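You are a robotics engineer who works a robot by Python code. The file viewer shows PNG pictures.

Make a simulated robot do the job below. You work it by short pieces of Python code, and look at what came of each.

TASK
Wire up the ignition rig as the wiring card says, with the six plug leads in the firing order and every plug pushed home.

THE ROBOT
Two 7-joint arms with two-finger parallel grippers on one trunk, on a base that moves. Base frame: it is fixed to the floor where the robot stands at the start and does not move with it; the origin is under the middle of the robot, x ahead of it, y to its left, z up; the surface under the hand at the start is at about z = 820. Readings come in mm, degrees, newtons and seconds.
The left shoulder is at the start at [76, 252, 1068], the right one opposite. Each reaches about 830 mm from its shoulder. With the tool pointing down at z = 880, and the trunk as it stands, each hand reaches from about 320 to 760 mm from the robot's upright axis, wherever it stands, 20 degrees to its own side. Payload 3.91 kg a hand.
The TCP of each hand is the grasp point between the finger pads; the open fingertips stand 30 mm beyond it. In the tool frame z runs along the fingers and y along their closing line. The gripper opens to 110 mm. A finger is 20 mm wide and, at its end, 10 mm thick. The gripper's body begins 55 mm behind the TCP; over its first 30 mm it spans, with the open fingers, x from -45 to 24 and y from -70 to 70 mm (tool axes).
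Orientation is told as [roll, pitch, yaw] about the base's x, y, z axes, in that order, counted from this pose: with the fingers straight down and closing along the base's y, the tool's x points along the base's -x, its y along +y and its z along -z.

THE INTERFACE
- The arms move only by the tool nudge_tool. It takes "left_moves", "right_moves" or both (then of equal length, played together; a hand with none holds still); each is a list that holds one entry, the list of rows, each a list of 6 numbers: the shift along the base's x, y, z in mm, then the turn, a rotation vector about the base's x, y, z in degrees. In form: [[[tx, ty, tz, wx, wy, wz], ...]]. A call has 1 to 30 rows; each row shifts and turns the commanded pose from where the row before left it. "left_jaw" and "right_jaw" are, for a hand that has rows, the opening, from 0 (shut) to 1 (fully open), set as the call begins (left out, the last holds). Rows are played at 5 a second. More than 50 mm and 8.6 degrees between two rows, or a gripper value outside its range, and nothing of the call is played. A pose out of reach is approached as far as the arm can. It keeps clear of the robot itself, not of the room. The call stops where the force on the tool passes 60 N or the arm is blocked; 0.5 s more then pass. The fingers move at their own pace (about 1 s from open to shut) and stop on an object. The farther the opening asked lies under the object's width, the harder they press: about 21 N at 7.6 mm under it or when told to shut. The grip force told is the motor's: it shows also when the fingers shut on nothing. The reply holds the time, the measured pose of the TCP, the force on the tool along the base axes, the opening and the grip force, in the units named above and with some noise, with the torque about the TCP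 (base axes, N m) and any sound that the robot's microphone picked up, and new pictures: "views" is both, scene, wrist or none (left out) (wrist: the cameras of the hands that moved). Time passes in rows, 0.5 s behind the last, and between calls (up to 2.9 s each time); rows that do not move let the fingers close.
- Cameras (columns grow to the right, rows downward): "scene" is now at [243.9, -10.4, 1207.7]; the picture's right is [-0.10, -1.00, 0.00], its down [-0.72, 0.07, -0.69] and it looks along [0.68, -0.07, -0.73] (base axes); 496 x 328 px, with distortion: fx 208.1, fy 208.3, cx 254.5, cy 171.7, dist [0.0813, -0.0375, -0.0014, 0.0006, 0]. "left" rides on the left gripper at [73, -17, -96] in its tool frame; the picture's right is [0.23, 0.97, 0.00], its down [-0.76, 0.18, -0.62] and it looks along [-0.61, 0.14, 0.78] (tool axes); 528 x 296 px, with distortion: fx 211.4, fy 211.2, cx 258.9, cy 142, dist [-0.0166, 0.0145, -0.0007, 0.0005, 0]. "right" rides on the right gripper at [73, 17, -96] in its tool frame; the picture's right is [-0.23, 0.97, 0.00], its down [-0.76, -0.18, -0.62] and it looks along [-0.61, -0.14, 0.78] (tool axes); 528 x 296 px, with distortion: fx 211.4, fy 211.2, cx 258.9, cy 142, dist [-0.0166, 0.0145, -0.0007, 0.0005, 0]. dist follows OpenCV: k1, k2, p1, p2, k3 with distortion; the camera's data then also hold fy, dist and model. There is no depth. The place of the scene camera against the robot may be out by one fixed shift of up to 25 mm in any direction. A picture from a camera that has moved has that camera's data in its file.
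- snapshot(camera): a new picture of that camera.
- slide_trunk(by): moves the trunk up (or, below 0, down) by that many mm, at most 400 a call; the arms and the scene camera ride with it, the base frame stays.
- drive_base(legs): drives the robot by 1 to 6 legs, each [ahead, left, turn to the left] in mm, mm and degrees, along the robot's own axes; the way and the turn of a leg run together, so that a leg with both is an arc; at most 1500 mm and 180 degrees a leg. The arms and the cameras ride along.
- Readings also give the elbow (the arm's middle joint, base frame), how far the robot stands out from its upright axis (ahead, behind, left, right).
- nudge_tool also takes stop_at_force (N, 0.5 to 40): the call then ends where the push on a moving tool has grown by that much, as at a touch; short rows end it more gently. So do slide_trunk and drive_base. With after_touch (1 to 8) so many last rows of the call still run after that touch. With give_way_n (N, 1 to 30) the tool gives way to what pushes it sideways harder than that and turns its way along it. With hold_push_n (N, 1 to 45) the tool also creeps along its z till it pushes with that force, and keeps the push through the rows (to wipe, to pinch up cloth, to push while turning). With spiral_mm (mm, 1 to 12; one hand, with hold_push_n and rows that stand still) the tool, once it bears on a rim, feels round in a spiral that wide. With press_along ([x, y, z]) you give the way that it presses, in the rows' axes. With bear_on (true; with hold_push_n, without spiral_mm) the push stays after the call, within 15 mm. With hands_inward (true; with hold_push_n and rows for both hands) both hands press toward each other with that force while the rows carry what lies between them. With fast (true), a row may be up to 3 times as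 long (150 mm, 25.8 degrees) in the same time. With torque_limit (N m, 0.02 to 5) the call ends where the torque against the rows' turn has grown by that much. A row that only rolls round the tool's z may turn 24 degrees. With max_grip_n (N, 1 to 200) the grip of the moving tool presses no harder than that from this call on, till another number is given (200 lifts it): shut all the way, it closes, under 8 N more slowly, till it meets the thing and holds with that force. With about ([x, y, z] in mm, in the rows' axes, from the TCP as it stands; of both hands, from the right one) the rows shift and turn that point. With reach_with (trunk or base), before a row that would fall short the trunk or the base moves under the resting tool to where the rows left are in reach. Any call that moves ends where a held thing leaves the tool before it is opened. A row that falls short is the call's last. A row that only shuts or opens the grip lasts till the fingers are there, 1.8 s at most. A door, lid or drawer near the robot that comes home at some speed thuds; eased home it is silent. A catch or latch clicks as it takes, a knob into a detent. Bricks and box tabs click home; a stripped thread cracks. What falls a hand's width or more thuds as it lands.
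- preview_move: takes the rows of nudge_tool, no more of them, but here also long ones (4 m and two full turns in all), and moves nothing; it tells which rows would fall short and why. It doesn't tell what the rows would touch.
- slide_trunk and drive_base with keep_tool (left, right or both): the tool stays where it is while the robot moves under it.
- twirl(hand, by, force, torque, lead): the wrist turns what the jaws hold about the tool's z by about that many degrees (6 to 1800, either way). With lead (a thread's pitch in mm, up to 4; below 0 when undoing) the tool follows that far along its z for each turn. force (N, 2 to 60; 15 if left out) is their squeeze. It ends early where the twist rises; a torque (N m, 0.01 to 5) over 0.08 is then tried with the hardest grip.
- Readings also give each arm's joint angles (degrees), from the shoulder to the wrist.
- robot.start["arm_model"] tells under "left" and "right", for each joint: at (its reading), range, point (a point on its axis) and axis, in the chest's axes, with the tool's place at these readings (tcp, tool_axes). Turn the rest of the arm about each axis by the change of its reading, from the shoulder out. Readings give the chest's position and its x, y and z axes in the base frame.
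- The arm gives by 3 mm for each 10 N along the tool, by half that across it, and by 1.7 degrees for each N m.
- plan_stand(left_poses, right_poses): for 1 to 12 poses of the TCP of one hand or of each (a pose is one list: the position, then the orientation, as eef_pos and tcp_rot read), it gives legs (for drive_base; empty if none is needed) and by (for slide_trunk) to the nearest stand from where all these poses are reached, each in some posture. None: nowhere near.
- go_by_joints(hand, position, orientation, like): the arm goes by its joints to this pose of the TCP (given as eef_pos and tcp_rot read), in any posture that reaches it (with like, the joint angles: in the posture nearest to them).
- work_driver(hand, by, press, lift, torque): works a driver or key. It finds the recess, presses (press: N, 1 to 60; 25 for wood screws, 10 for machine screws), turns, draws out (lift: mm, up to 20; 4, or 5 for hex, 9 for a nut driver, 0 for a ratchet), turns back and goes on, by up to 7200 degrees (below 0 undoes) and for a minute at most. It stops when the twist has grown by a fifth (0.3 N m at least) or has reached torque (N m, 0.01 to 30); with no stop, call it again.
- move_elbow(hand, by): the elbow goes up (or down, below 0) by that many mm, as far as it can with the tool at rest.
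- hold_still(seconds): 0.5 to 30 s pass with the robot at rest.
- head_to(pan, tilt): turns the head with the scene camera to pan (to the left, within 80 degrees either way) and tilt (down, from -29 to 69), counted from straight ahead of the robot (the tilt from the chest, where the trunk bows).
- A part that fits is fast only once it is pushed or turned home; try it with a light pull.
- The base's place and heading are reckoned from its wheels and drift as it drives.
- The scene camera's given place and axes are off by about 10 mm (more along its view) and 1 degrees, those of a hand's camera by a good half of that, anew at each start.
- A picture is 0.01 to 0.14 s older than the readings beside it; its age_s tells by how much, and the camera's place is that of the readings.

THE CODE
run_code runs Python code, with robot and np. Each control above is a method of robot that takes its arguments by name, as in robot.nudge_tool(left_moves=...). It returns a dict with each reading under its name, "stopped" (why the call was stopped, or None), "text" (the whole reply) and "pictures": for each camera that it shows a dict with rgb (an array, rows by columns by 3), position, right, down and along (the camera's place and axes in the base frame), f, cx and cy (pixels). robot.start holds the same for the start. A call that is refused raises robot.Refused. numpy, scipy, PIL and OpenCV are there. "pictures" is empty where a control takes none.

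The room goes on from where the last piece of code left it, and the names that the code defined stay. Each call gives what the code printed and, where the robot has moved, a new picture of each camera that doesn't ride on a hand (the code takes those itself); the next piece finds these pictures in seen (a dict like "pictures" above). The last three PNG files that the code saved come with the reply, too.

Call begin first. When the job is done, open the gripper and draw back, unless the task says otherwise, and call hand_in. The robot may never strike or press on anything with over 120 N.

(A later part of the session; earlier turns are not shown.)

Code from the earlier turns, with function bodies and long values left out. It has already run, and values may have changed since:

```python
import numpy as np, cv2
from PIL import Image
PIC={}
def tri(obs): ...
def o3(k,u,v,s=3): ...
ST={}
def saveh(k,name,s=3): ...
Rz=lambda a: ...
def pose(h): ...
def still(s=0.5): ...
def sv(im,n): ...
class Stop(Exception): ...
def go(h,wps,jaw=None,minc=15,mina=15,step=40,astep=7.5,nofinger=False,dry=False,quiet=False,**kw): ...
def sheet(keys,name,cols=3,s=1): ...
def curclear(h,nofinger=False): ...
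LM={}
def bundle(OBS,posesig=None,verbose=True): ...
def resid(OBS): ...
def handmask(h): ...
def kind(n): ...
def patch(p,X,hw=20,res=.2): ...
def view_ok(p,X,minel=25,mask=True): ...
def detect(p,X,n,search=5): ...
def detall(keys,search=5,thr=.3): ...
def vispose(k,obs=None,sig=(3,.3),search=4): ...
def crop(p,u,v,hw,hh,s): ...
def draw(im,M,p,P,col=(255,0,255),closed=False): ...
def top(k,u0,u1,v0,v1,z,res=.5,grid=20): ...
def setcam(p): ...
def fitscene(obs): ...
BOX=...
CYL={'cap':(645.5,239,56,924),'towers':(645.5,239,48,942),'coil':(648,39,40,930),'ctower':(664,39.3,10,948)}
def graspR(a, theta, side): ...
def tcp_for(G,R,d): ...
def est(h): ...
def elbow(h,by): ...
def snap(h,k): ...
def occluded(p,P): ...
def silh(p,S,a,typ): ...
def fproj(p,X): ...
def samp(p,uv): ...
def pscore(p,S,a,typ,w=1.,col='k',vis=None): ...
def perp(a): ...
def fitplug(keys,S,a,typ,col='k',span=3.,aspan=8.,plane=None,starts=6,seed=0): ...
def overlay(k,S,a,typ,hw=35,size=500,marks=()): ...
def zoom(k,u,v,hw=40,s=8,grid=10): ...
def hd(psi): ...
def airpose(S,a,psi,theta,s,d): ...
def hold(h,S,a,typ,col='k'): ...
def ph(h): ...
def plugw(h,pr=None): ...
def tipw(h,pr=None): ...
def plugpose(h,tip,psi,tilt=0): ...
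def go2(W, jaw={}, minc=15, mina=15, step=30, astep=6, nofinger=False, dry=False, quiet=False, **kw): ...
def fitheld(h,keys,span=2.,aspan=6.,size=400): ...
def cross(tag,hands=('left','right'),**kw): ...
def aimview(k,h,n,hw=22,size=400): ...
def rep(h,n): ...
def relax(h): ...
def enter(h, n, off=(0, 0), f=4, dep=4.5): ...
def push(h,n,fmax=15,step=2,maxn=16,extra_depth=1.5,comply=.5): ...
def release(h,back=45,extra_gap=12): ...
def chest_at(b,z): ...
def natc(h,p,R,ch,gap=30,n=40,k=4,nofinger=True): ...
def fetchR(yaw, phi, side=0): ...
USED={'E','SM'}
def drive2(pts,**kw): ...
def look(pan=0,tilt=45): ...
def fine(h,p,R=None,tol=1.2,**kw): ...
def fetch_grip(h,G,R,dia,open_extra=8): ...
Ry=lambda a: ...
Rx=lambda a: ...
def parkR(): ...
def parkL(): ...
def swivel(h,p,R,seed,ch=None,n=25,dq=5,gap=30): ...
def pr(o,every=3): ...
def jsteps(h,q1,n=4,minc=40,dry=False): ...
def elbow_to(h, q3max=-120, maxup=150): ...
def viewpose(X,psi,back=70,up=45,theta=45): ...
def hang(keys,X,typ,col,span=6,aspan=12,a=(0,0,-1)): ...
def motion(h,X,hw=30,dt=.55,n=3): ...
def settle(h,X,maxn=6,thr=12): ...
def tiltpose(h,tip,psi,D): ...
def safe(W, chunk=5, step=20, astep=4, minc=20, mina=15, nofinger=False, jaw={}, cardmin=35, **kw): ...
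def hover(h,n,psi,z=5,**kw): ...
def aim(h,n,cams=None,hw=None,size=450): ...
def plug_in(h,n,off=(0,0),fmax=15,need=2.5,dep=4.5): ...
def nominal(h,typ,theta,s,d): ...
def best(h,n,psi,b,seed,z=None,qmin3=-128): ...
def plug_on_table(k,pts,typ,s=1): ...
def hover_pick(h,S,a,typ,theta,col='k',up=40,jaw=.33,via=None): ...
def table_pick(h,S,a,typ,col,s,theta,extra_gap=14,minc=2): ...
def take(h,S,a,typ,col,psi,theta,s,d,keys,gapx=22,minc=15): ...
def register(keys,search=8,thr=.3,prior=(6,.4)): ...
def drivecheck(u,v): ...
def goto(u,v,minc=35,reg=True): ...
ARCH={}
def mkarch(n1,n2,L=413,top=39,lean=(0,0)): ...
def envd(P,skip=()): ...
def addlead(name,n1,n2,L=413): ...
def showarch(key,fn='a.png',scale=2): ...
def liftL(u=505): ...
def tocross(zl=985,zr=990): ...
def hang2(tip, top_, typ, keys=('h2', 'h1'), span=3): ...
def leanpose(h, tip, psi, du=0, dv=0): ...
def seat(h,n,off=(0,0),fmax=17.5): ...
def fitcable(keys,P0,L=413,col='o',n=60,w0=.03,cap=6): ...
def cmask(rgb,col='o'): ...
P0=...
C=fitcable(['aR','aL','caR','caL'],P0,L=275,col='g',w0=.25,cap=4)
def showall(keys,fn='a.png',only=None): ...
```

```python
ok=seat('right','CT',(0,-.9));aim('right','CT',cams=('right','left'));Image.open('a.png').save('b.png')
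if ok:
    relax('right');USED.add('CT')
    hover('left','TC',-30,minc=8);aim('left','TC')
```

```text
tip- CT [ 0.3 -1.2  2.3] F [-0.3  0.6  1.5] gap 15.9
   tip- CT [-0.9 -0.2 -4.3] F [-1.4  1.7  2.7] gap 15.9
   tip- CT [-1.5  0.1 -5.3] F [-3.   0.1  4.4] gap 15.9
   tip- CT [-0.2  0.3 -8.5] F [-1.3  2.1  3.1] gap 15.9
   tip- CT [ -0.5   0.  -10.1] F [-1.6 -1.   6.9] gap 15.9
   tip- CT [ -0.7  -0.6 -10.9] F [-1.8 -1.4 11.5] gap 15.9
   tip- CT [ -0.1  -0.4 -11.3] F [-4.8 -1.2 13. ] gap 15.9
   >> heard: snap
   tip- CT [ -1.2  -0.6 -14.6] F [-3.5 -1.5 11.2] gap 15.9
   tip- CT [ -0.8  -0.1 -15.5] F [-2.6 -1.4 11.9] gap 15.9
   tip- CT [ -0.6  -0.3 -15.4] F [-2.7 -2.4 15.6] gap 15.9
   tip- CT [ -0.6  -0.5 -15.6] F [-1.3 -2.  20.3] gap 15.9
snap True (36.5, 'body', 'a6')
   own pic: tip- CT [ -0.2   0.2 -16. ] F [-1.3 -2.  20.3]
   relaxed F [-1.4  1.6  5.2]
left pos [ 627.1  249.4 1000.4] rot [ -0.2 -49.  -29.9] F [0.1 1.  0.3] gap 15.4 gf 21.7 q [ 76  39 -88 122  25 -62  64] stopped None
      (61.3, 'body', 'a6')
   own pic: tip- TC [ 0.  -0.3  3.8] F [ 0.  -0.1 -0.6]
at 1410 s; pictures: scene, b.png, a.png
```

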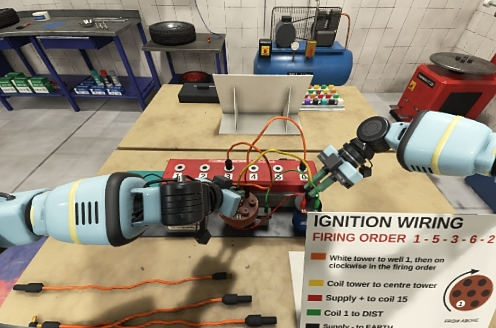

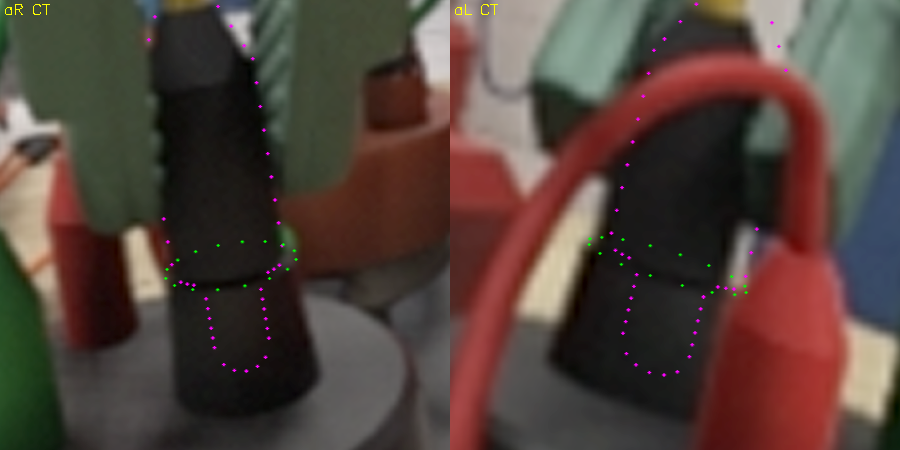

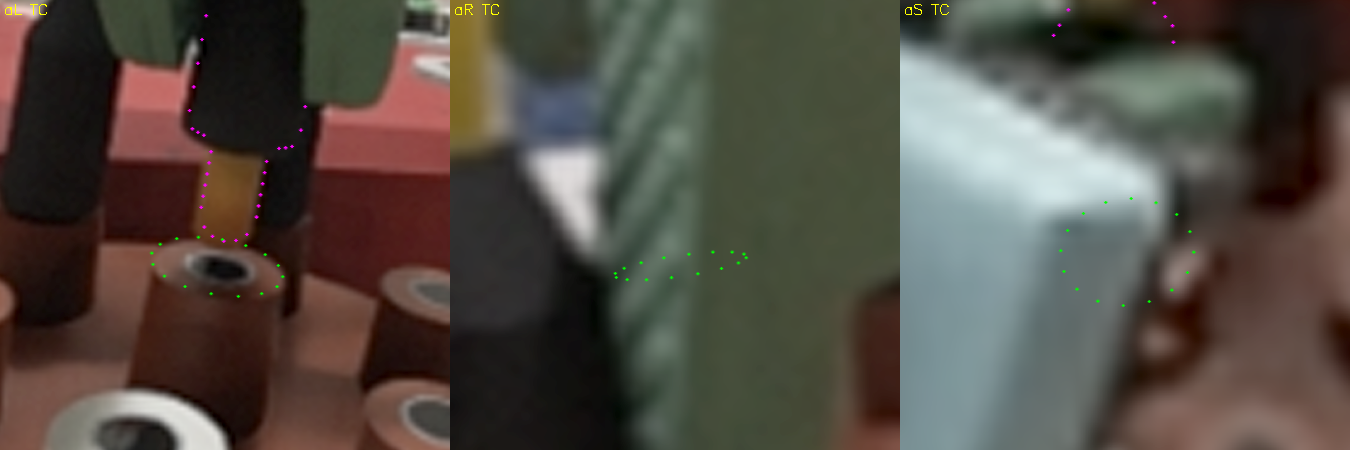

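```python
ok=seat('left','TC',(-.2,-.6));aim('left','TC',cams=('left',))
if ok:relax('left');USED.add('TC')
```

```text
tip- TC [-0.5 -1.6  3.6] F [-0.5  0.4 -0.1] gap 15.4
   tip- TC [ 0.5 -2.2 -4. ] F [2.5 0.5 2.6] gap 15.4
   tip- TC [ 0.4 -1.9 -6.7] F [0.2 0.4 4.5] gap 15.4
   tip- TC [ 0.6 -1.4 -8.4] F [1.3 0.2 5.1] gap 15.4
   tip- TC [ 0.5 -1.4 -9.2] F [0.4 0.8 7.6] gap 15.4
   tip- TC [ 0.6 -1.3 -9.7] F [0.5 1.2 9.7] gap 15.4
   tip- TC [  0.8  -1.4 -10.6] F [-0.3  2.  12.8] gap 15.4
   tip- TC [  0.7  -1.4 -11.4] F [-0.7  1.7 15.8] gap 15.4
   >> heard: snap
   tip- TC [  0.7  -1.8 -15.3] F [ 1.4  1.  11.9] gap 15.4
   tip- TC [  0.7  -1.8 -15.1] F [ 1.8  1.4 12.6] gap 15.4
   tip- TC [  0.9  -1.6 -15.4] F [-0.8  1.9 18.6] gap 15.4
snap True (62.5, 'body', 'towers')
   own pic: tip- TC [  1.1  -1.7 -15.6] F [-0.8  1.9 18.6]
   relaxed F [ 3.8 -2.7  4.2]
at 1426 s; pictures: scene, a.png
```

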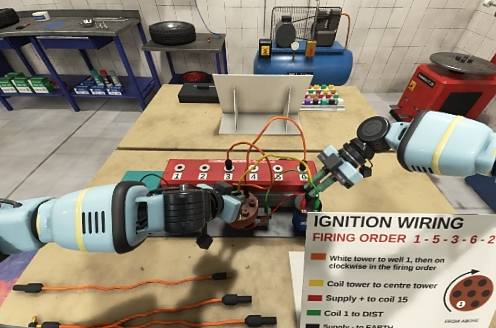

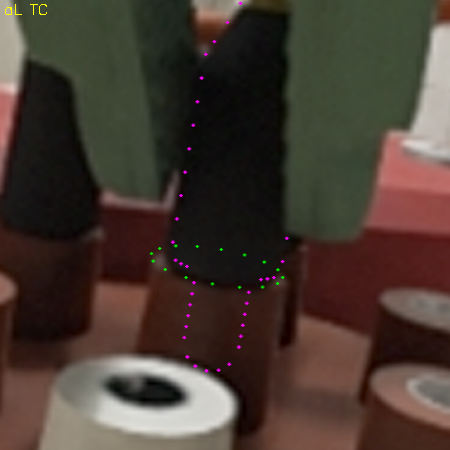

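```python
release('left',back=50,extra_gap=9);release('right',back=55,extra_gap=8)
pL,RL=pose('left');pR,RR=pose('right')
go2([{'left':(pL+[-5,50,50],RL),'right':(pR+[10,-50,60],RR)}],step=10,stop_at_force=4,minc=10)
still();snap('left','yL');snap('right','yR');snap('scene','s');saveh('s','b.png',2)
IGN=set()
safe([{'left':((600,450,1200),(0,-45,-35)),'right':((680,-120,1220),(0,-45,75))},{'left':parkL(),'right':parkR()}],step=30,astep=6,chunk=8)
still();snap('scene','c1');saveh('c1','a.png',2)
```

```text
relaxed F [ 1.8 -0.5  1. ]
left pos [ 591.6  268.6 1011.5] rot [ -0.4 -48.8 -29.8] F [-0.   0.5 -0.3] gap 24.5 gf 0.2 q [ 76  44 -88 130  24 -65  66] stopped None
   relaxed F [-0.2  2.7  1.7]
right pos [ 682.2  -12.8 1024.1] rot [ -0.5 -43.3 110.6] F [0.4 0.4 0.8] gap 23.9 gf 0.1 q [  99   40 -106   70  140  -72  -94] stopped None
left pos [ 588.   319.2 1060.8] rot [ -0.5 -48.8 -29.8] F [-0.4  0.8 -0.2] gap 24.5 gf 0.0 q [ 81  55 -84 136  35 -63  61] stopped None
right pos [ 691.3  -63.4 1083.5] rot [ -0.5 -43.3 110.7] F [-0.7  0.   0.1] gap 23.9 gf 0.0 q [ 105   42 -106   66  143  -82  -96] stopped None
left pos [ 668.7  558.  1253.1] rot [  0.  -50.3 -29.9] F [-0.3  0.   0. ] gap 24.5 gf 0.0 q [101  78 -70 108  96 -60   2] stopped None
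      (252.6, 'cam', 'blackarch')
right pos [ 668.2 -184.1 1302.6] rot [  0.2 -50.   24.9] F [ 0.1  0.3 -0.1] gap 23.9 gf 0.1 q [ 146   73 -114  106  102  -56    8] stopped None
      (200.7, 'cam', 'card')
at 1448 s; pictures: scene, b.png, a.png
```

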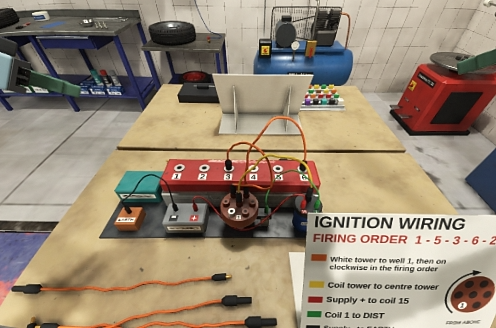

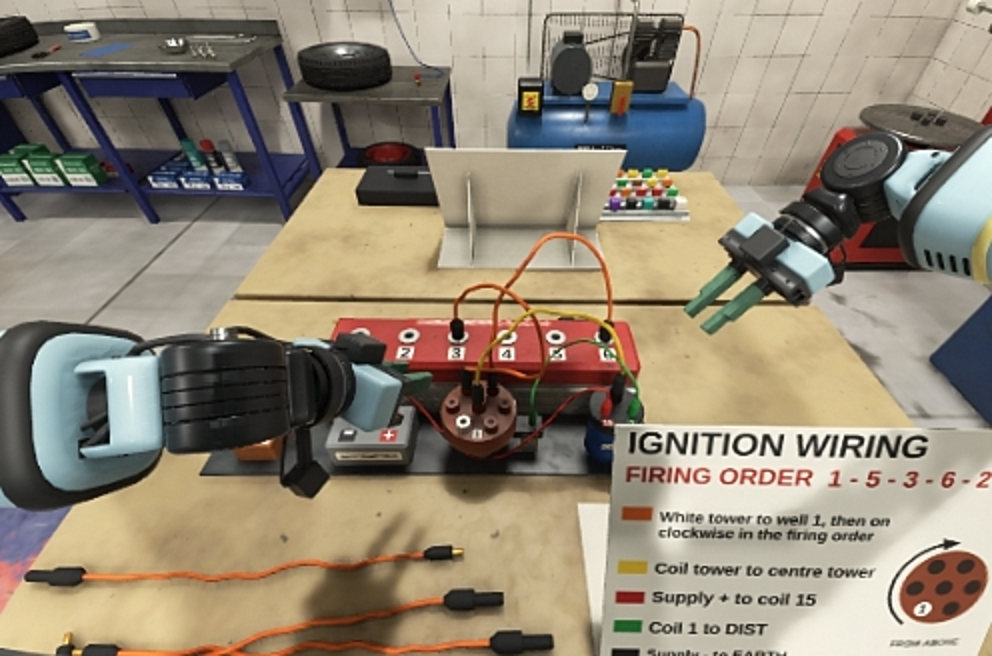

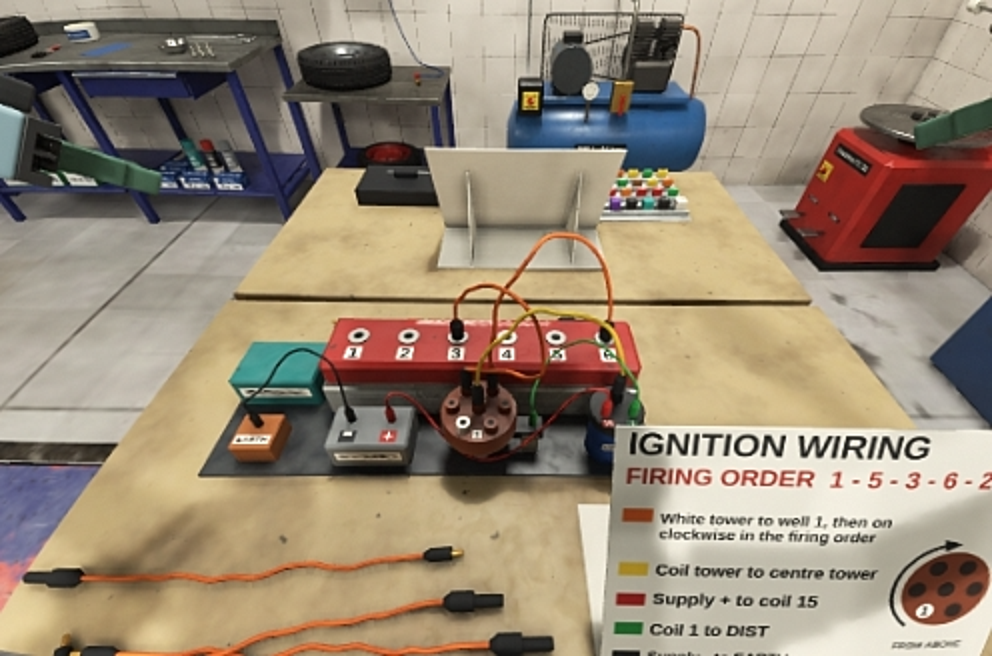

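```python
addlead('ay','TC','CT',320)
goto(110,370);PIC['c2']=PIC['s']
ARCH['ay']=fitcable(['c1','c2','yL','yR'],ARCH['ay'][np.linspace(0,49,9).astype(int)],L=325,col='y',w0=.1,cap=5);print(np.round(ARCH['ay'][::6]))
showall(['c1','c2','yL','yR'],only=['ay']);saveh('s','b.png',2)
```

```text
drive clear (199.7, 'cam', 'card', 'right')
base [112.  368.6  -0.5] None
register [0.04, 0.56, 0.42] n {'s': 5} pic corr [[0.0, 0.0, -0.2]] base [112.4 369.2  -0.5]
len 327.8193237067141
[[ 645.  239.  983.]
 [ 647.  233. 1021.]
 [ 650.  219. 1050.]
 [ 658.  195. 1067.]
 [ 667.  173. 1090.]
 [ 669.  140. 1089.]
 [ 670.  108. 1083.]
 [ 675.   79. 1068.]
 [ 672.   58. 1043.]
 [ 667.   46. 1013.]]
at 1451 s; pictures: scene, a.png, b.png
```

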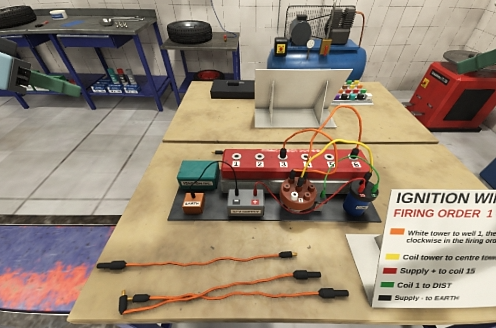

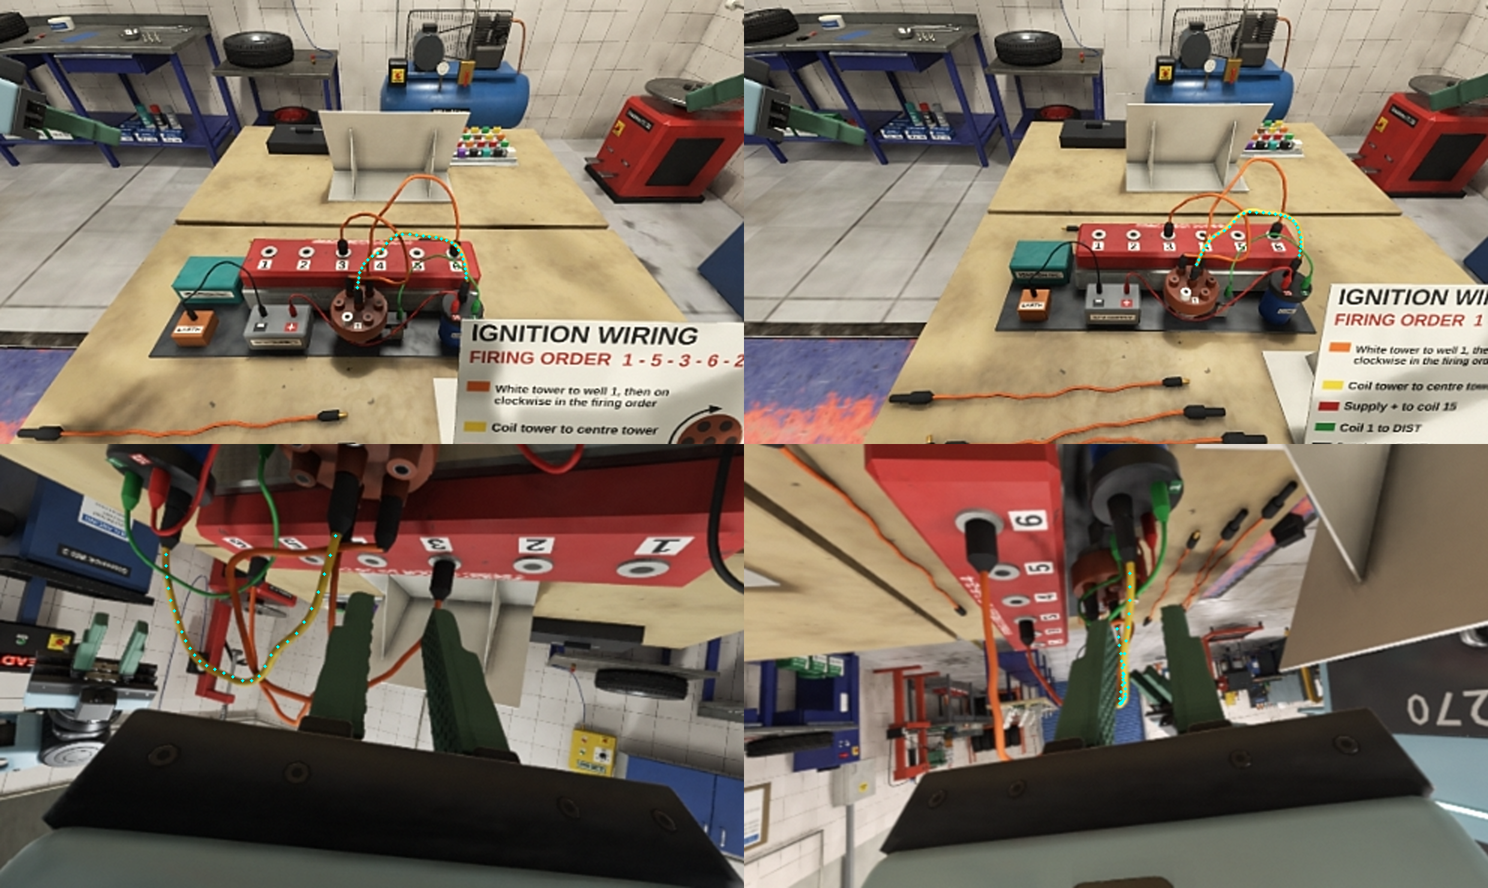

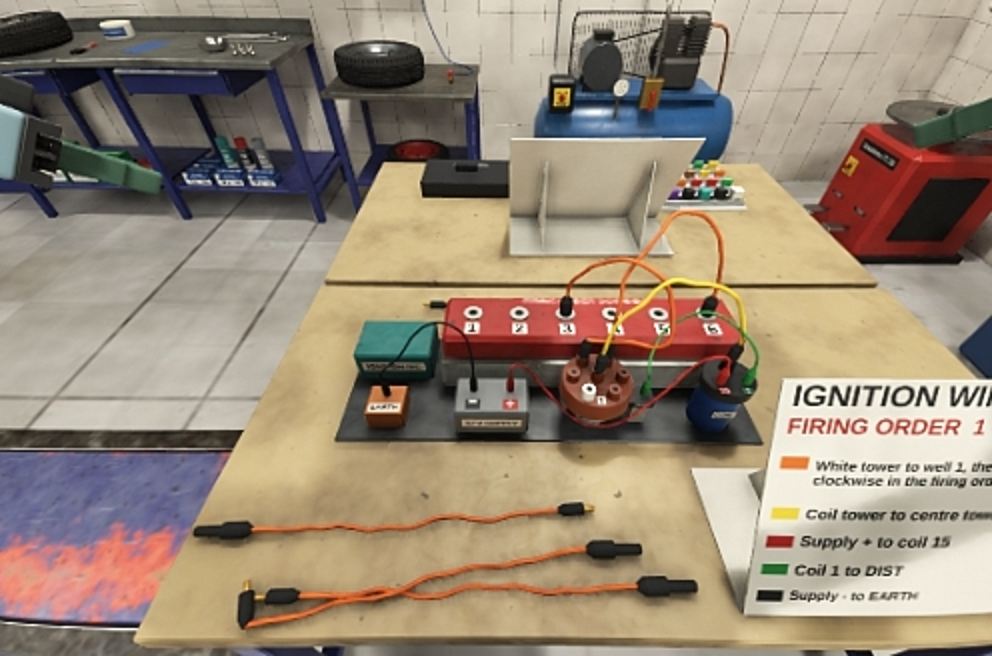

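```python
S0,a0=plug_on_table('s',[(194,531),(253,529)],'boot',2)
S0,a0=fitplug(['s'],S0,a0,'boot','k',span=4,aspan=6,plane=np.array([0,0,1.]));print(S0,np.round(a0,3).tolist())
a1=Rz(-5)@a0;G=S0-18*a0;R=graspR(a1,48,[0,0,1]);p=tcp_for(G+6*a1+[0,0,40],R,0)
go('left',[((500,720,1080),(0,0,-75)),(p+[0,0,60],R),(p,R),(p-[0,0,45],R)],dry=True,nofinger=True,step=35,astep=7)
safe([{'left':((500,720,1080),(0,0,-75))},{'left':(p+[0,0,60],R)},{'left':(p,R)}],jaw={'left':.38},nofinger=True,step=30,astep=6,chunk=8,minc=12)
still();snap('left','k1')
S,a=fitplug(['k1'],S0,a0,'boot','k',span=4,aspan=6,plane=np.array([0,0,1.]));print(S,np.round(a,3).tolist())
sv(overlay('k1',S,a,'boot',size=600,hw=60),'a.png')
```

```text
[453.7 758.2 831. ] [-0.01, 1.0, 0.0]
  sim left {'clear': (39.1, 'body', 'table'), 'arms': (368.0, 'upper', 'upper'), 'err': 0.0, 'mg': 2, 'q': array([  76,   48, -110,  111,   45, -103,  -19])}
left pos [451.2 725.4 891.8] rot [ -0.2  42.1 -94.7] F [-0.2  0.  -0.7] gap 41.4 gf 0.0 q [  87   49 -117  117   52 -103  -16] stopped None
      (82.4, 'body', 'table')
[455.  757.7 831. ] [-0.009, 1.0, 0.0]
at 1459 s; pictures: scene, a.png
```

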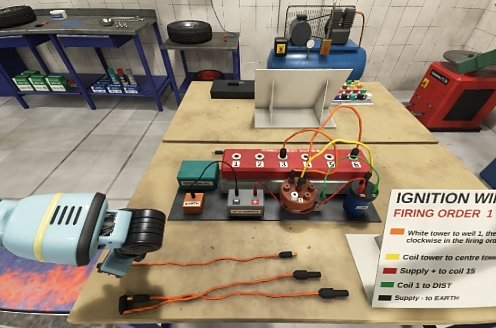

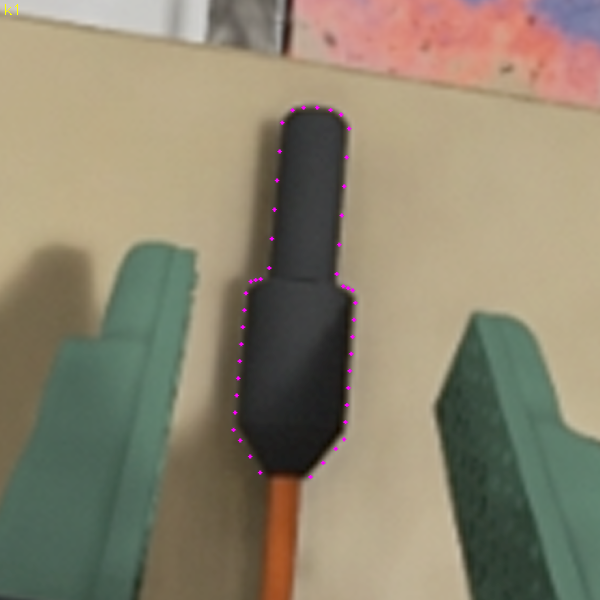

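```python
G=S-18*a;a1=Rz(-3)@a
table_pick('left',G+18*a1,a1,'boot','k',18,48,extra_gap=16,minc=5)
def liftL2():
    p,R=pose('left')
    safe([{'left':((max(p[0],460),min(p[1]-25,690),960),(0,25,-88))},{'left':((480,600,1080),(0,-2,-85))},{'left':((485,545,1220),(0,-25,-85))}],step=20,astep=4,chunk=8,nofinger=True,minc=10)
    go('left',[((490,535,1335),(0,-30,-85))],step=8,astep=3)
def viewR(X,jaw=.36):
    p,R=viewpose(X,65,theta=42)
    safe([{'right':((500,180,1220),(0,-45,50))},{'right':(p+[-10,-30,40],R)},{'right':(p,R)}],jaw={'right':jaw},step=30,astep=6,chunk=8)
    settle('right',X)
    snap('scene','h2');snap('right','h1');saveh('h2','b.png',2);saveh('h1','c.png',2)
liftL2()
viewR(np.array([490,400,965.]))
```

```text
>> stopped in row 8 (left hand): the force on the tool changed by as much as was asked; the commanded pose now lies on the row's line, as far along as the tool got
   at [-0.5  0.9  0.7]
left pos [455.3 723.8 849.2] rot [  0.2  42.1 -92.4] F [ 0.2 -0.3  0.8] gap 20.3 gf 20.8 q [  82   46 -118  110   50  -99  -14] stopped None
  held left boot S [12.8  0.  36.5] theta 47.9
left pos [ 485.7  545.9 1221.2] rot [  0.4 -25.2 -85.3] F [ 0.2 -0.   0. ] gap 20.3 gf 21.2 q [108  56 -74 119 114 -84 -18] stopped None
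      (272.9, 'body', 'blackarch')
left pos [ 487.9  535.1 1333.1] rot [ -0.5 -29.9 -85. ] F [ 0.4 -0.5 -0.1] gap 20.3 gf 21.3 q [117  50 -68 106 124 -92 -17] stopped None
right pos [ 455.3  321.4 1023.6] rot [  0.1 -41.9  65. ] F [-0.3 -0.1 -0.1] gap 39.5 gf 0.1 q [ 108   40 -117  134   47  -36   49] stopped None
      (112.7, 'fore', 'card')
  motion [8.3, 10.5] 1
at 1486 s; pictures: scene, b.png, c.png
```

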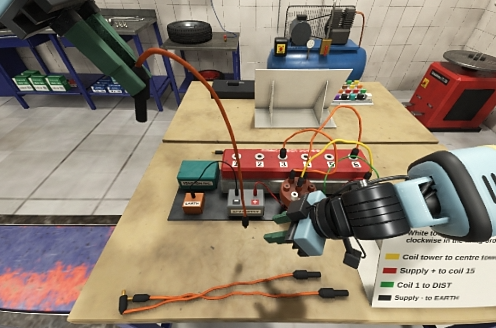

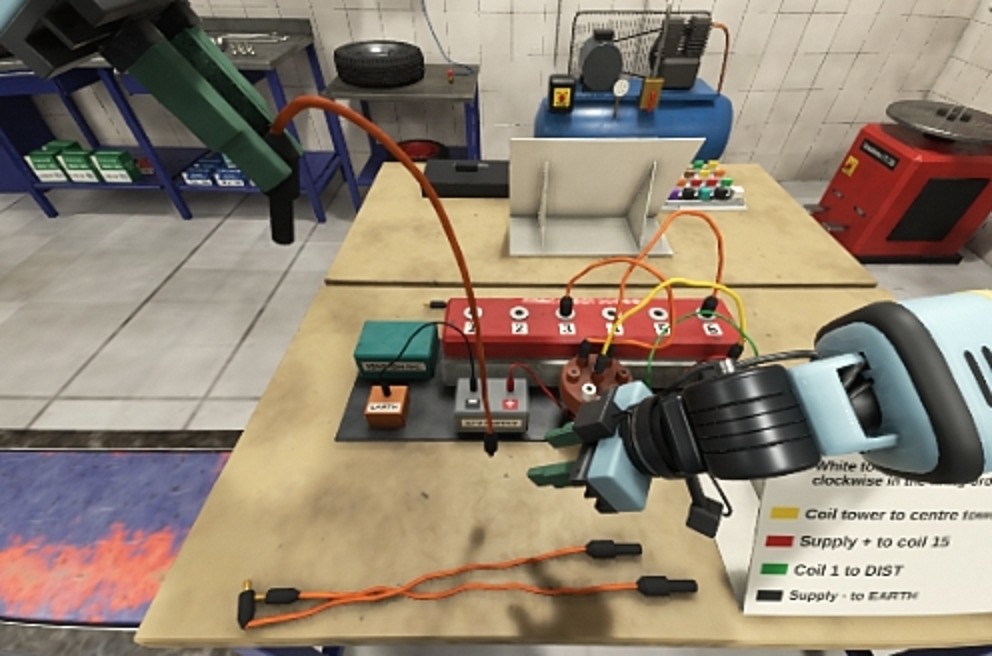

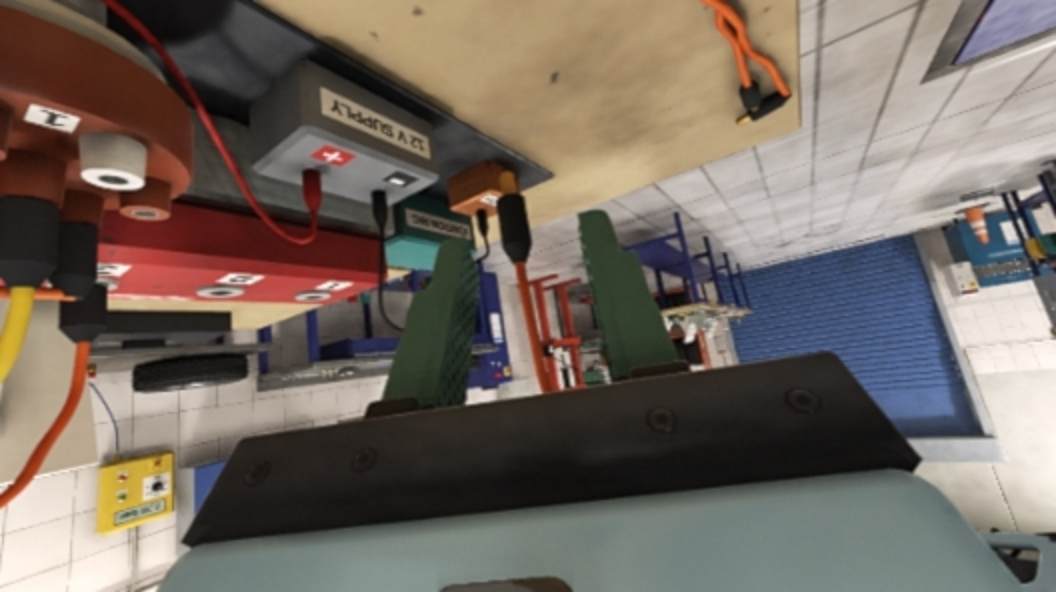

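```python
still(3);snap('scene','h2');snap('right','h1')
X,e=tri([o3('h2',490,442,2),o3('h1',514,222,2)]);print(X,e)
S,a=hang(['h1','h2'],X,'tow','k',span=3)
take('right',S,a,'tow','k',65,42,19,7,['h1','h2'],minc=20)
def tocross(zl=1000,zr=1005,sep=150):
    safe([{'left':((510,565,1200),(0,-36,-75)),'right':leanpose('right',(510,375,975),60,6,0)},
          {'left':leanpose('left',(535,580,zl+20),-58,8,0),'right':leanpose('right',(530,360,zr),52,8,0)}],step=15,astep=3,chunk=10)
    snap('scene','s');saveh('s','c.png',2)
    safe([{'left':leanpose('left',(535,460+sep/2,zl),-48,8,0),'right':leanpose('right',(535,460-sep/2,zr),45,8,0)}],step=12,astep=3,chunk=10)
    cross('x0',span=3);snap('scene','s');saveh('s','b.png',2)
tocross(990,1005)
```

```text
[504.  399.5 966.4] [0.4, 0.4]
  plug S [504.  399.7 951.9] a [-0.097, -0.109, -0.989]
  plug S [504.6 400.1 952. ] a [-0.091, -0.126, -0.988]
right pos [501.8 390.1 990.1] rot [  1.8 -33.4  63.9] F [ 0.3 -0.2  0. ] gap 15.7 gf 20.9 q [ 109   21 -119  114   64  -35   43] stopped None
  held right tow S [12.6  0.  37.2] theta 42.2
left pos [ 535.7  594.7 1078.2] rot [ -9.1 -43.1 -51.5] F [-0.3 -0.9 -0.4] gap 20.3 gf 20.8 q [ 84  72 -79 121  99 -47 -12] stopped None
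      (147.7, 'body', 'blackarch')
right pos [ 528.9  347.7 1059.6] rot [  8.2 -37.   46.7] F [ 0.  -0.1 -0.4] gap 15.7 gf 21.4 q [ 114   32 -114  119   69  -37   49] stopped None
      (105.8, 'body', 'ay')
left pos [ 532.4  548.2 1061.5] rot [ -7.9 -42.8 -42.8] F [-0.3  1.7 -0.1] gap 20.3 gf 21.5 q [ 86  66 -84 128  74 -45  19] stopped None
      (129.2, 'body', 'blackarch')
right pos [ 530.7  374.7 1057. ] rot [  6.7 -36.1  40.9] F [ 1.3 -0.5  0.3] gap 15.7 gf 21.2 q [ 113   26 -112  118   62  -44   64] stopped None
      (123.2, 'body', 'ay')
  held left boot S [14.9 -0.  37. ] theta 46.8
  held right tow S [11.7  0.  35.4] theta 34.7
at 1501 s; pictures: scene, c.png, a.png, b.png
```

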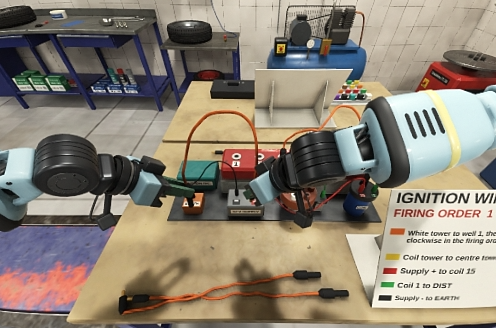

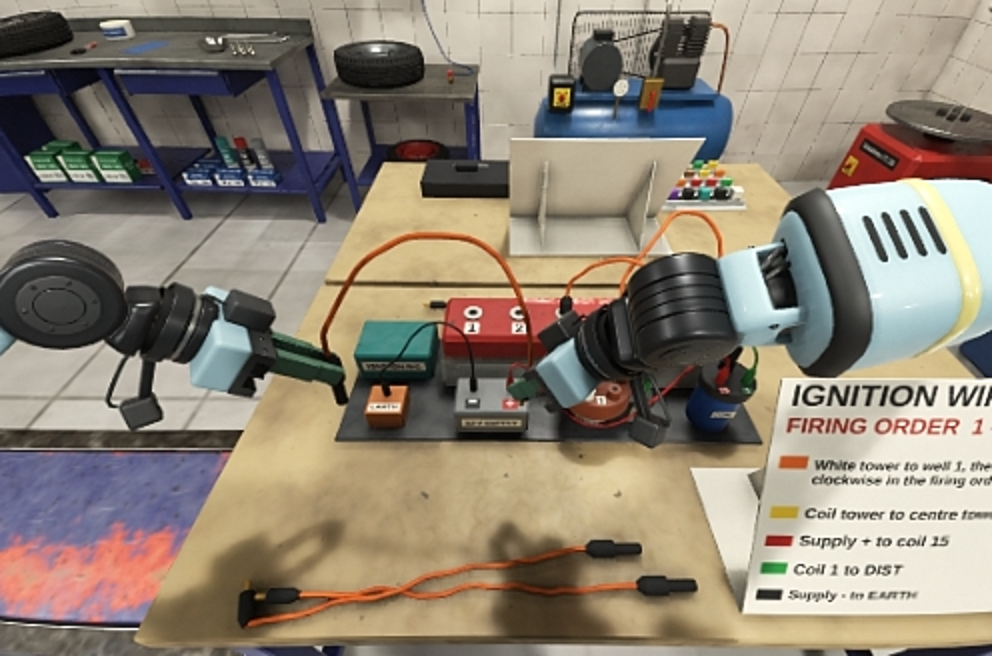

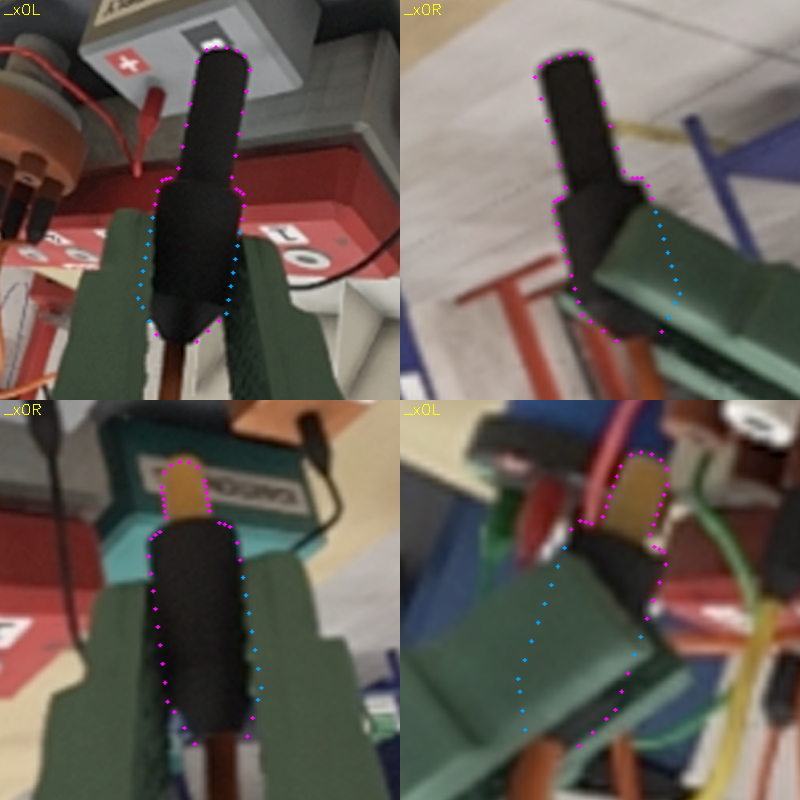

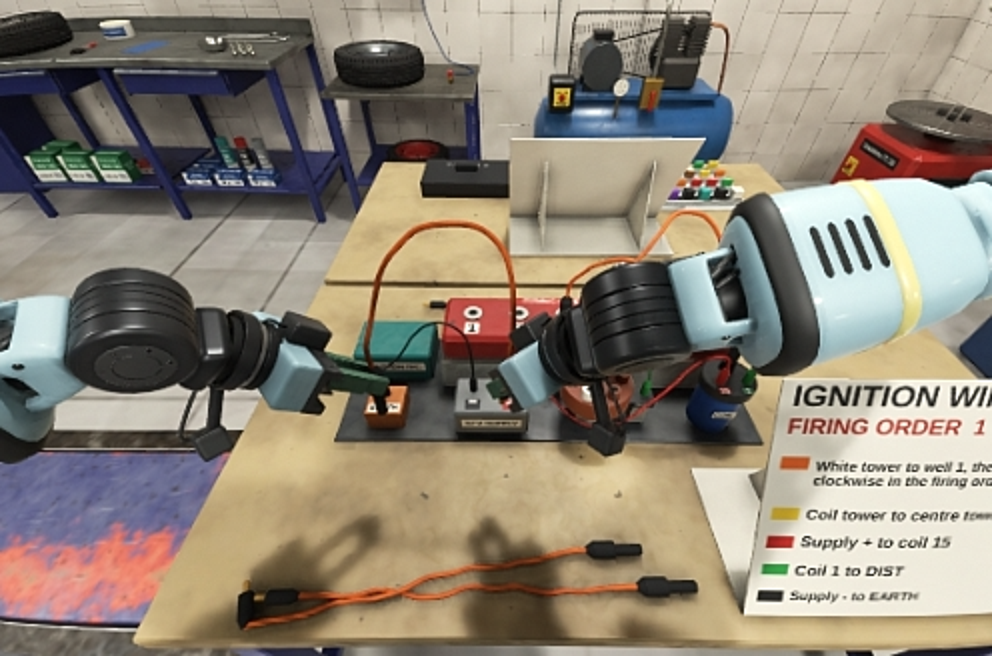

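```python
safe([{'left':leanpose('left',(525,530,1050),-45,6,0),'right':leanpose('right',(525,410,1075),45,6,0)}],step=12,astep=3,chunk=10)
still(1);snap('left','x1L');snap('right','x1R')
sv(np.vstack([fitheld('left',['x1L','x1R','x0R']),fitheld('right',['x1R','x1L','x0L'])]),'a.png')
qL=np.array(ST['left_joint angles'],float);qR=np.array(ST['right_joint angles'],float)
IGN={'ag','a3','ay','a6'}
for b in [(160,374),(200,350),(170,320)]:
    for psi in (-70,-85):best('left','W2',psi,b,qL)
    for psi in (0,15):best('right','T2',psi,b,qR)
    print()
IGN=set()
```

```text
left pos [ 520.   544.  1121.4] rot [ -5.7 -41.9 -40.9] F [ 0.6  0.6 -0.2] gap 20.3 gf 21.2 q [ 94  66 -81 133  76 -54  28] stopped None
      (182.3, 'body', 'blackarch')
right pos [ 521.2  401.5 1128. ] rot [  4.7 -30.5  42.4] F [-0.3 -0.7 -0.4] gap 15.7 gf 21.0 q [ 122   20 -107  114   84  -51   55] stopped None
      (180.4, 'body', 'ay')
  held left boot S [14.5 -0.  37.2] theta 47.6
  held right tow S [11.2  0.  36.1] theta 34.1
left W2 -70 (160, 374) 32 [64, 9, -42, 65, 67, -65, -40] [ 453.  658. 1066.] (14.4, 'cam', 'blackarch')
left W2 -85 (160, 374) 30 [73, 7, -50, 48, 87, -69, -63] [ 479.  646. 1110.] (28.6, 'body', 'blackarch')
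right T2 0 (160, 374) 20 [113, 36, -127, 119, 45, -60, 101] [ 457.  -54. 1292.] (45.0, 'fore', 'card')
right T2 15 (160, 374) 21 [113, 42, -126, 119, 44, -50, 84] [ 439.  -81. 1285.] (27.3, 'fore', 'card')

left W2 -70 (200, 350) 30 [52, 7, -27, 80, 55, -77, -40] [ 452.  629. 1016.] (14.4, 'cam', 'blackarch')
left W2 -85 (200, 350) 37 [64, 14, -43, 67, 80, -73, -55] [ 490.  662. 1069.] (28.6, 'body', 'blackarch')
right T2 0 (200, 350) 19 [112, 33, -126, 125, 42, -67, 109] [ 506.  -65. 1289.] (43.8, 'fore', 'card')
right T2 15 (200, 350) 18 [113, 39, -127, 126, 40, -56, 93] [ 488.  -93. 1287.] (26.9, 'fore', 'card')

left W2 -70 (170, 320) 32 [56, 9, -27, 72, 60, -75, -45] [ 439.  613. 1036.] (14.4, 'cam', 'blackarch')
left W2 -85 (170, 320) 32 [64, 9, -30, 57, 72, -81, -64] [ 466.  607. 1072.] (28.6, 'body', 'blackarch')
right T2 0 (170, 320) 23 [112, 27, -124, 117, 47, -65, 107] [ 491.  -62. 1290.] (44.0, 'fore', 'card')
right T2 15 (170, 320) 22 [112, 33, -125, 118, 44, -55, 92] [ 478.  -91. 1287.] (27.0, 'fore', 'card')
at 1504 s; pictures: scene, a.png
```

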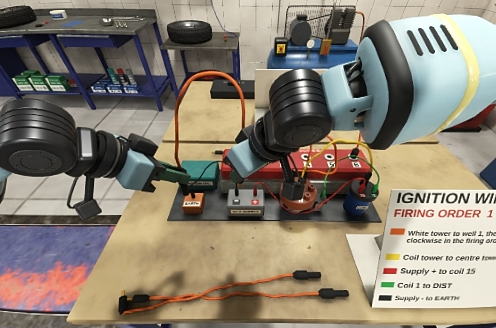

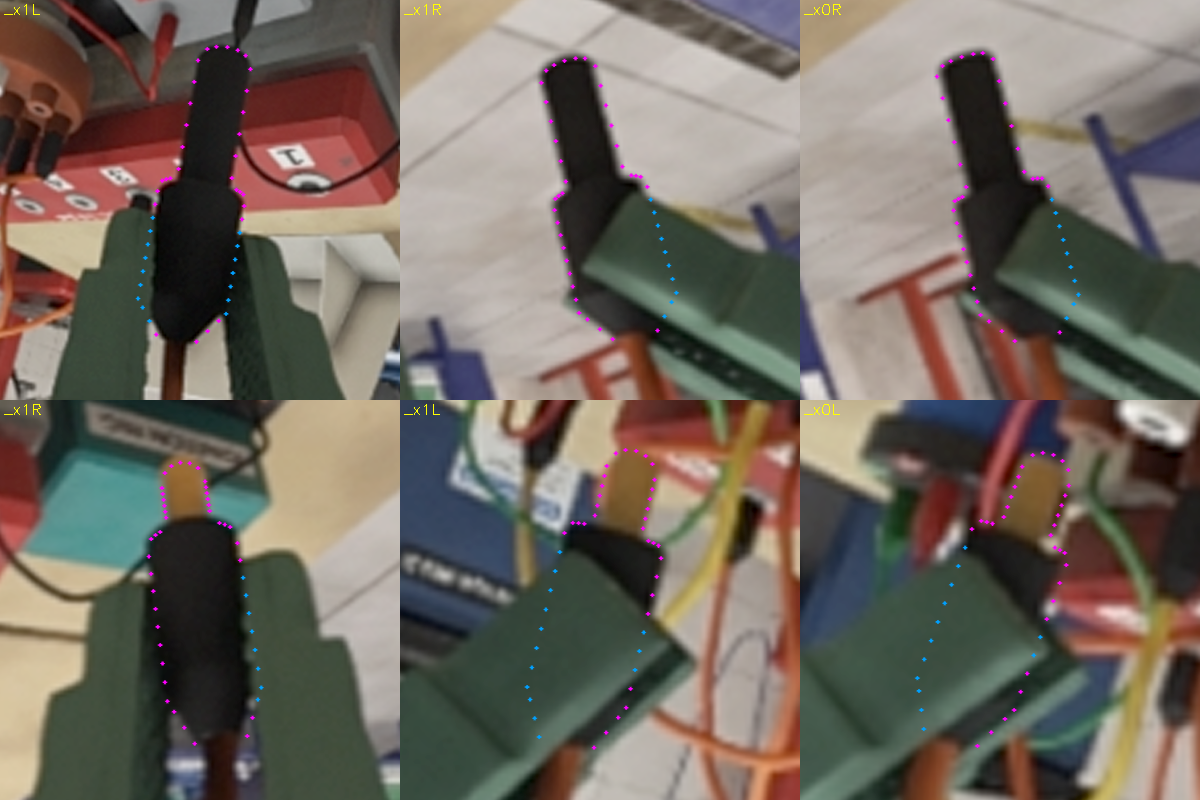

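```python
safe([{'left':plugpose('left',(570,520,1060),-62),'right':plugpose('right',(490,340,1060),25)}],step=15,astep=3,chunk=10)
goto(185,345)
IGN={'ag','a3','ay','a6'}
safe([{'left':plugpose('left',LM['W2']+[-30,50,90],-80),'right':plugpose('right',(580,235,1020),10)},
      {'left':plugpose('left',LM['W2']+[0,0,25],-85),'right':plugpose('right',(600,195,975),5)}],step=15,astep=3,chunk=6,minc=10,nofinger=True)
still();snap('scene','s');snap('left','aL');snap('right','aR');register(['aR','aL','s'],search=4)
saveh('s','a.png',2);saveh('aL','b.png',2);saveh('aR','c.png',2)
```

```text
left pos [ 562.4  535.5 1131.3] rot [ -0.2 -48.  -61.3] F [-0.6  0.3 -0.4] gap 20.3 gf 20.7 q [ 92  63 -79 121  93 -47  -5] stopped None
      (155.7, 'body', 'blackarch')
right pos [ 479.9  335.6 1112.8] rot [  0.5 -34.   24.3] F [ 0.6 -0.9 -0.4] gap 15.7 gf 21.2 q [ 126   24 -110  132   66  -64   91] stopped None
      (175.1, 'body', 'card')
  drive clear (98.7, 'finger', 'blackarch', 'left')
base [186.9 344.   -0.6] None
register [-0.0, -0.72, 0.73] n {'s': 3} pic corr [[-0.0, 0.0, -0.1]] base [186.4 344.7  -0.6]
left pos [ 772.4  376.7 1042.8] rot [ -0.4 -47.5 -84.9] F [ 0.4  0.1 -0.2] gap 20.3 gf 20.8 q [ 84  23 -76  65 110 -59 -54] stopped None
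      (64.9, 'body', 'blackarch')
right pos [ 586.9  194.1 1027.3] rot [ -0.2 -34.1   4.8] F [-0.2  0.  -0.4] gap 15.7 gf 21.0 q [ 118   37 -123  134   48  -68  104] stopped None
      (25.9, 'body', 'card')
register [-0.1, -0.49, 0.62] n {'aR': 4, 'aL': 2, 's': 4} pic corr [[0.3, -0.2, -0.1], [-0.3, 0.2, -0.2], [0.2, 0.1, 0.1]] base [185.9 345.3  -0.7]
at 1514 s; pictures: scene, a.png, b.png, c.png
```

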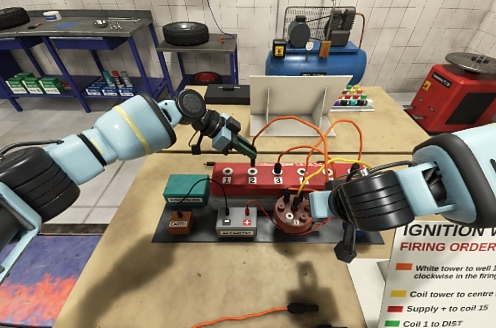

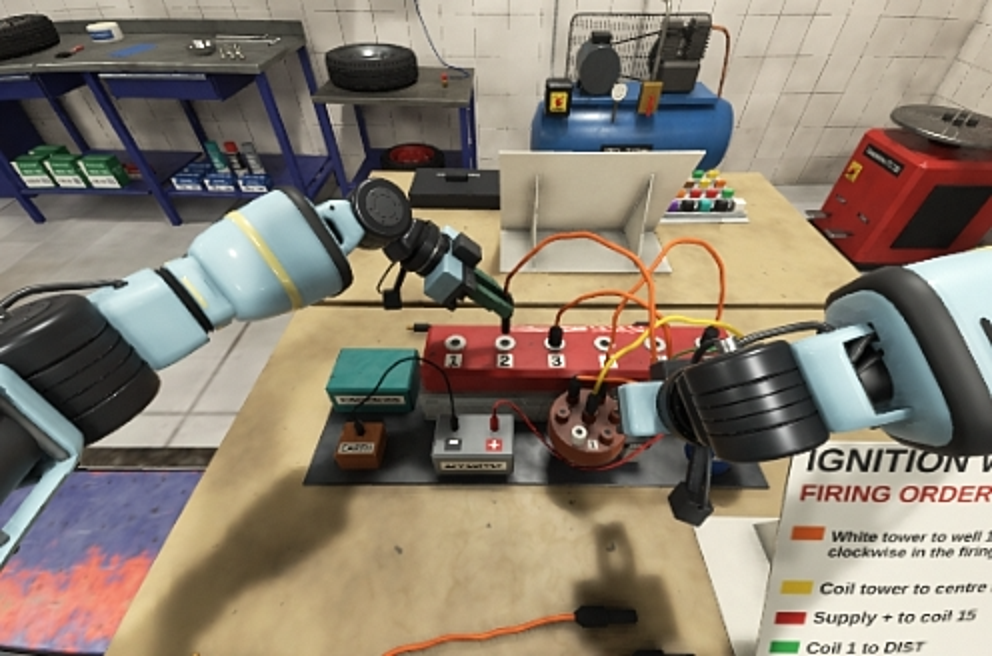

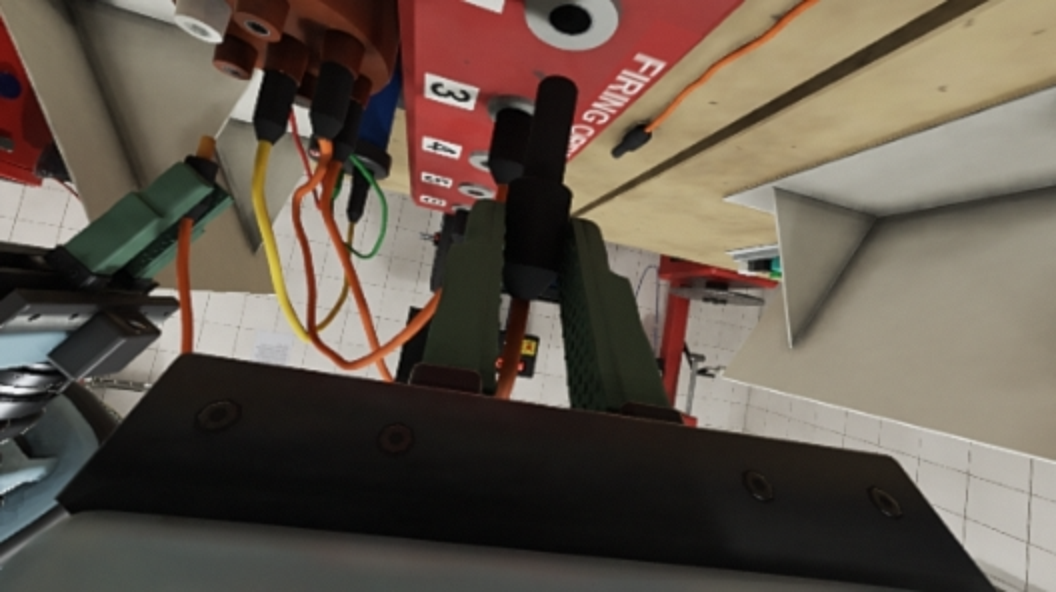

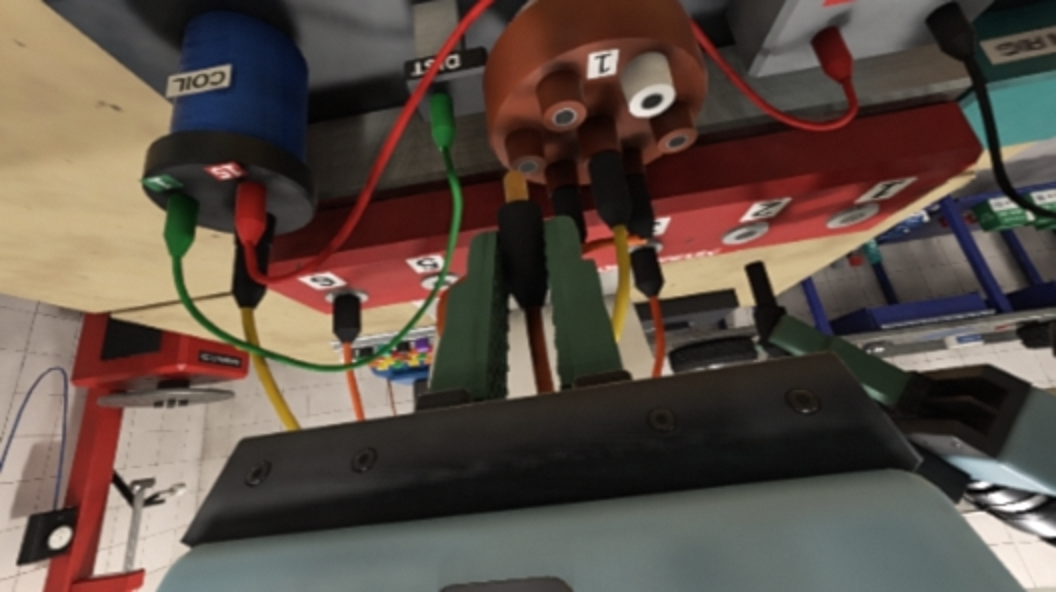

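```python
go('right',[plugpose('right',LM['T2']+[-25,-4,8],5),plugpose('right',LM['T2']+[0,0,6],5)],step=6,nofinger=True,minc=8,stop_at_force=3)
fine('right',*plugpose('right',LM['T2']+[0,0,5],5));still();aim('right','T2',cams=('right','left'));Image.open('a.png').save('b.png')
hover('left','W2',-85,minc=10);aim('left','W2')
```

```text
right pos [636.9 199.6 995.9] rot [ -0.2 -34.1   4.7] F [-0.8 -0.9  0.3] gap 15.7 gf 21.1 q [ 113   34 -124  122   47  -62   99] stopped None
   own pic: tip- T2 [-1.5 -0.5  5.3] F [-0.3  0.5  0.2]
left pos [ 770.8  376.  1024.6] rot [  0.3 -47.5 -85.4] F [-0.1 -0.2 -0.6] gap 20.3 gf 21.1 q [ 82  22 -75  64 110 -58 -56] stopped None
      (48.0, 'body', 'blackarch')
   own pic: tip- W2 [ 0.4 -0.9  5.6] F [-0.3  0.2 -0.4]
at 1520 s; pictures: scene, b.png, a.png
```

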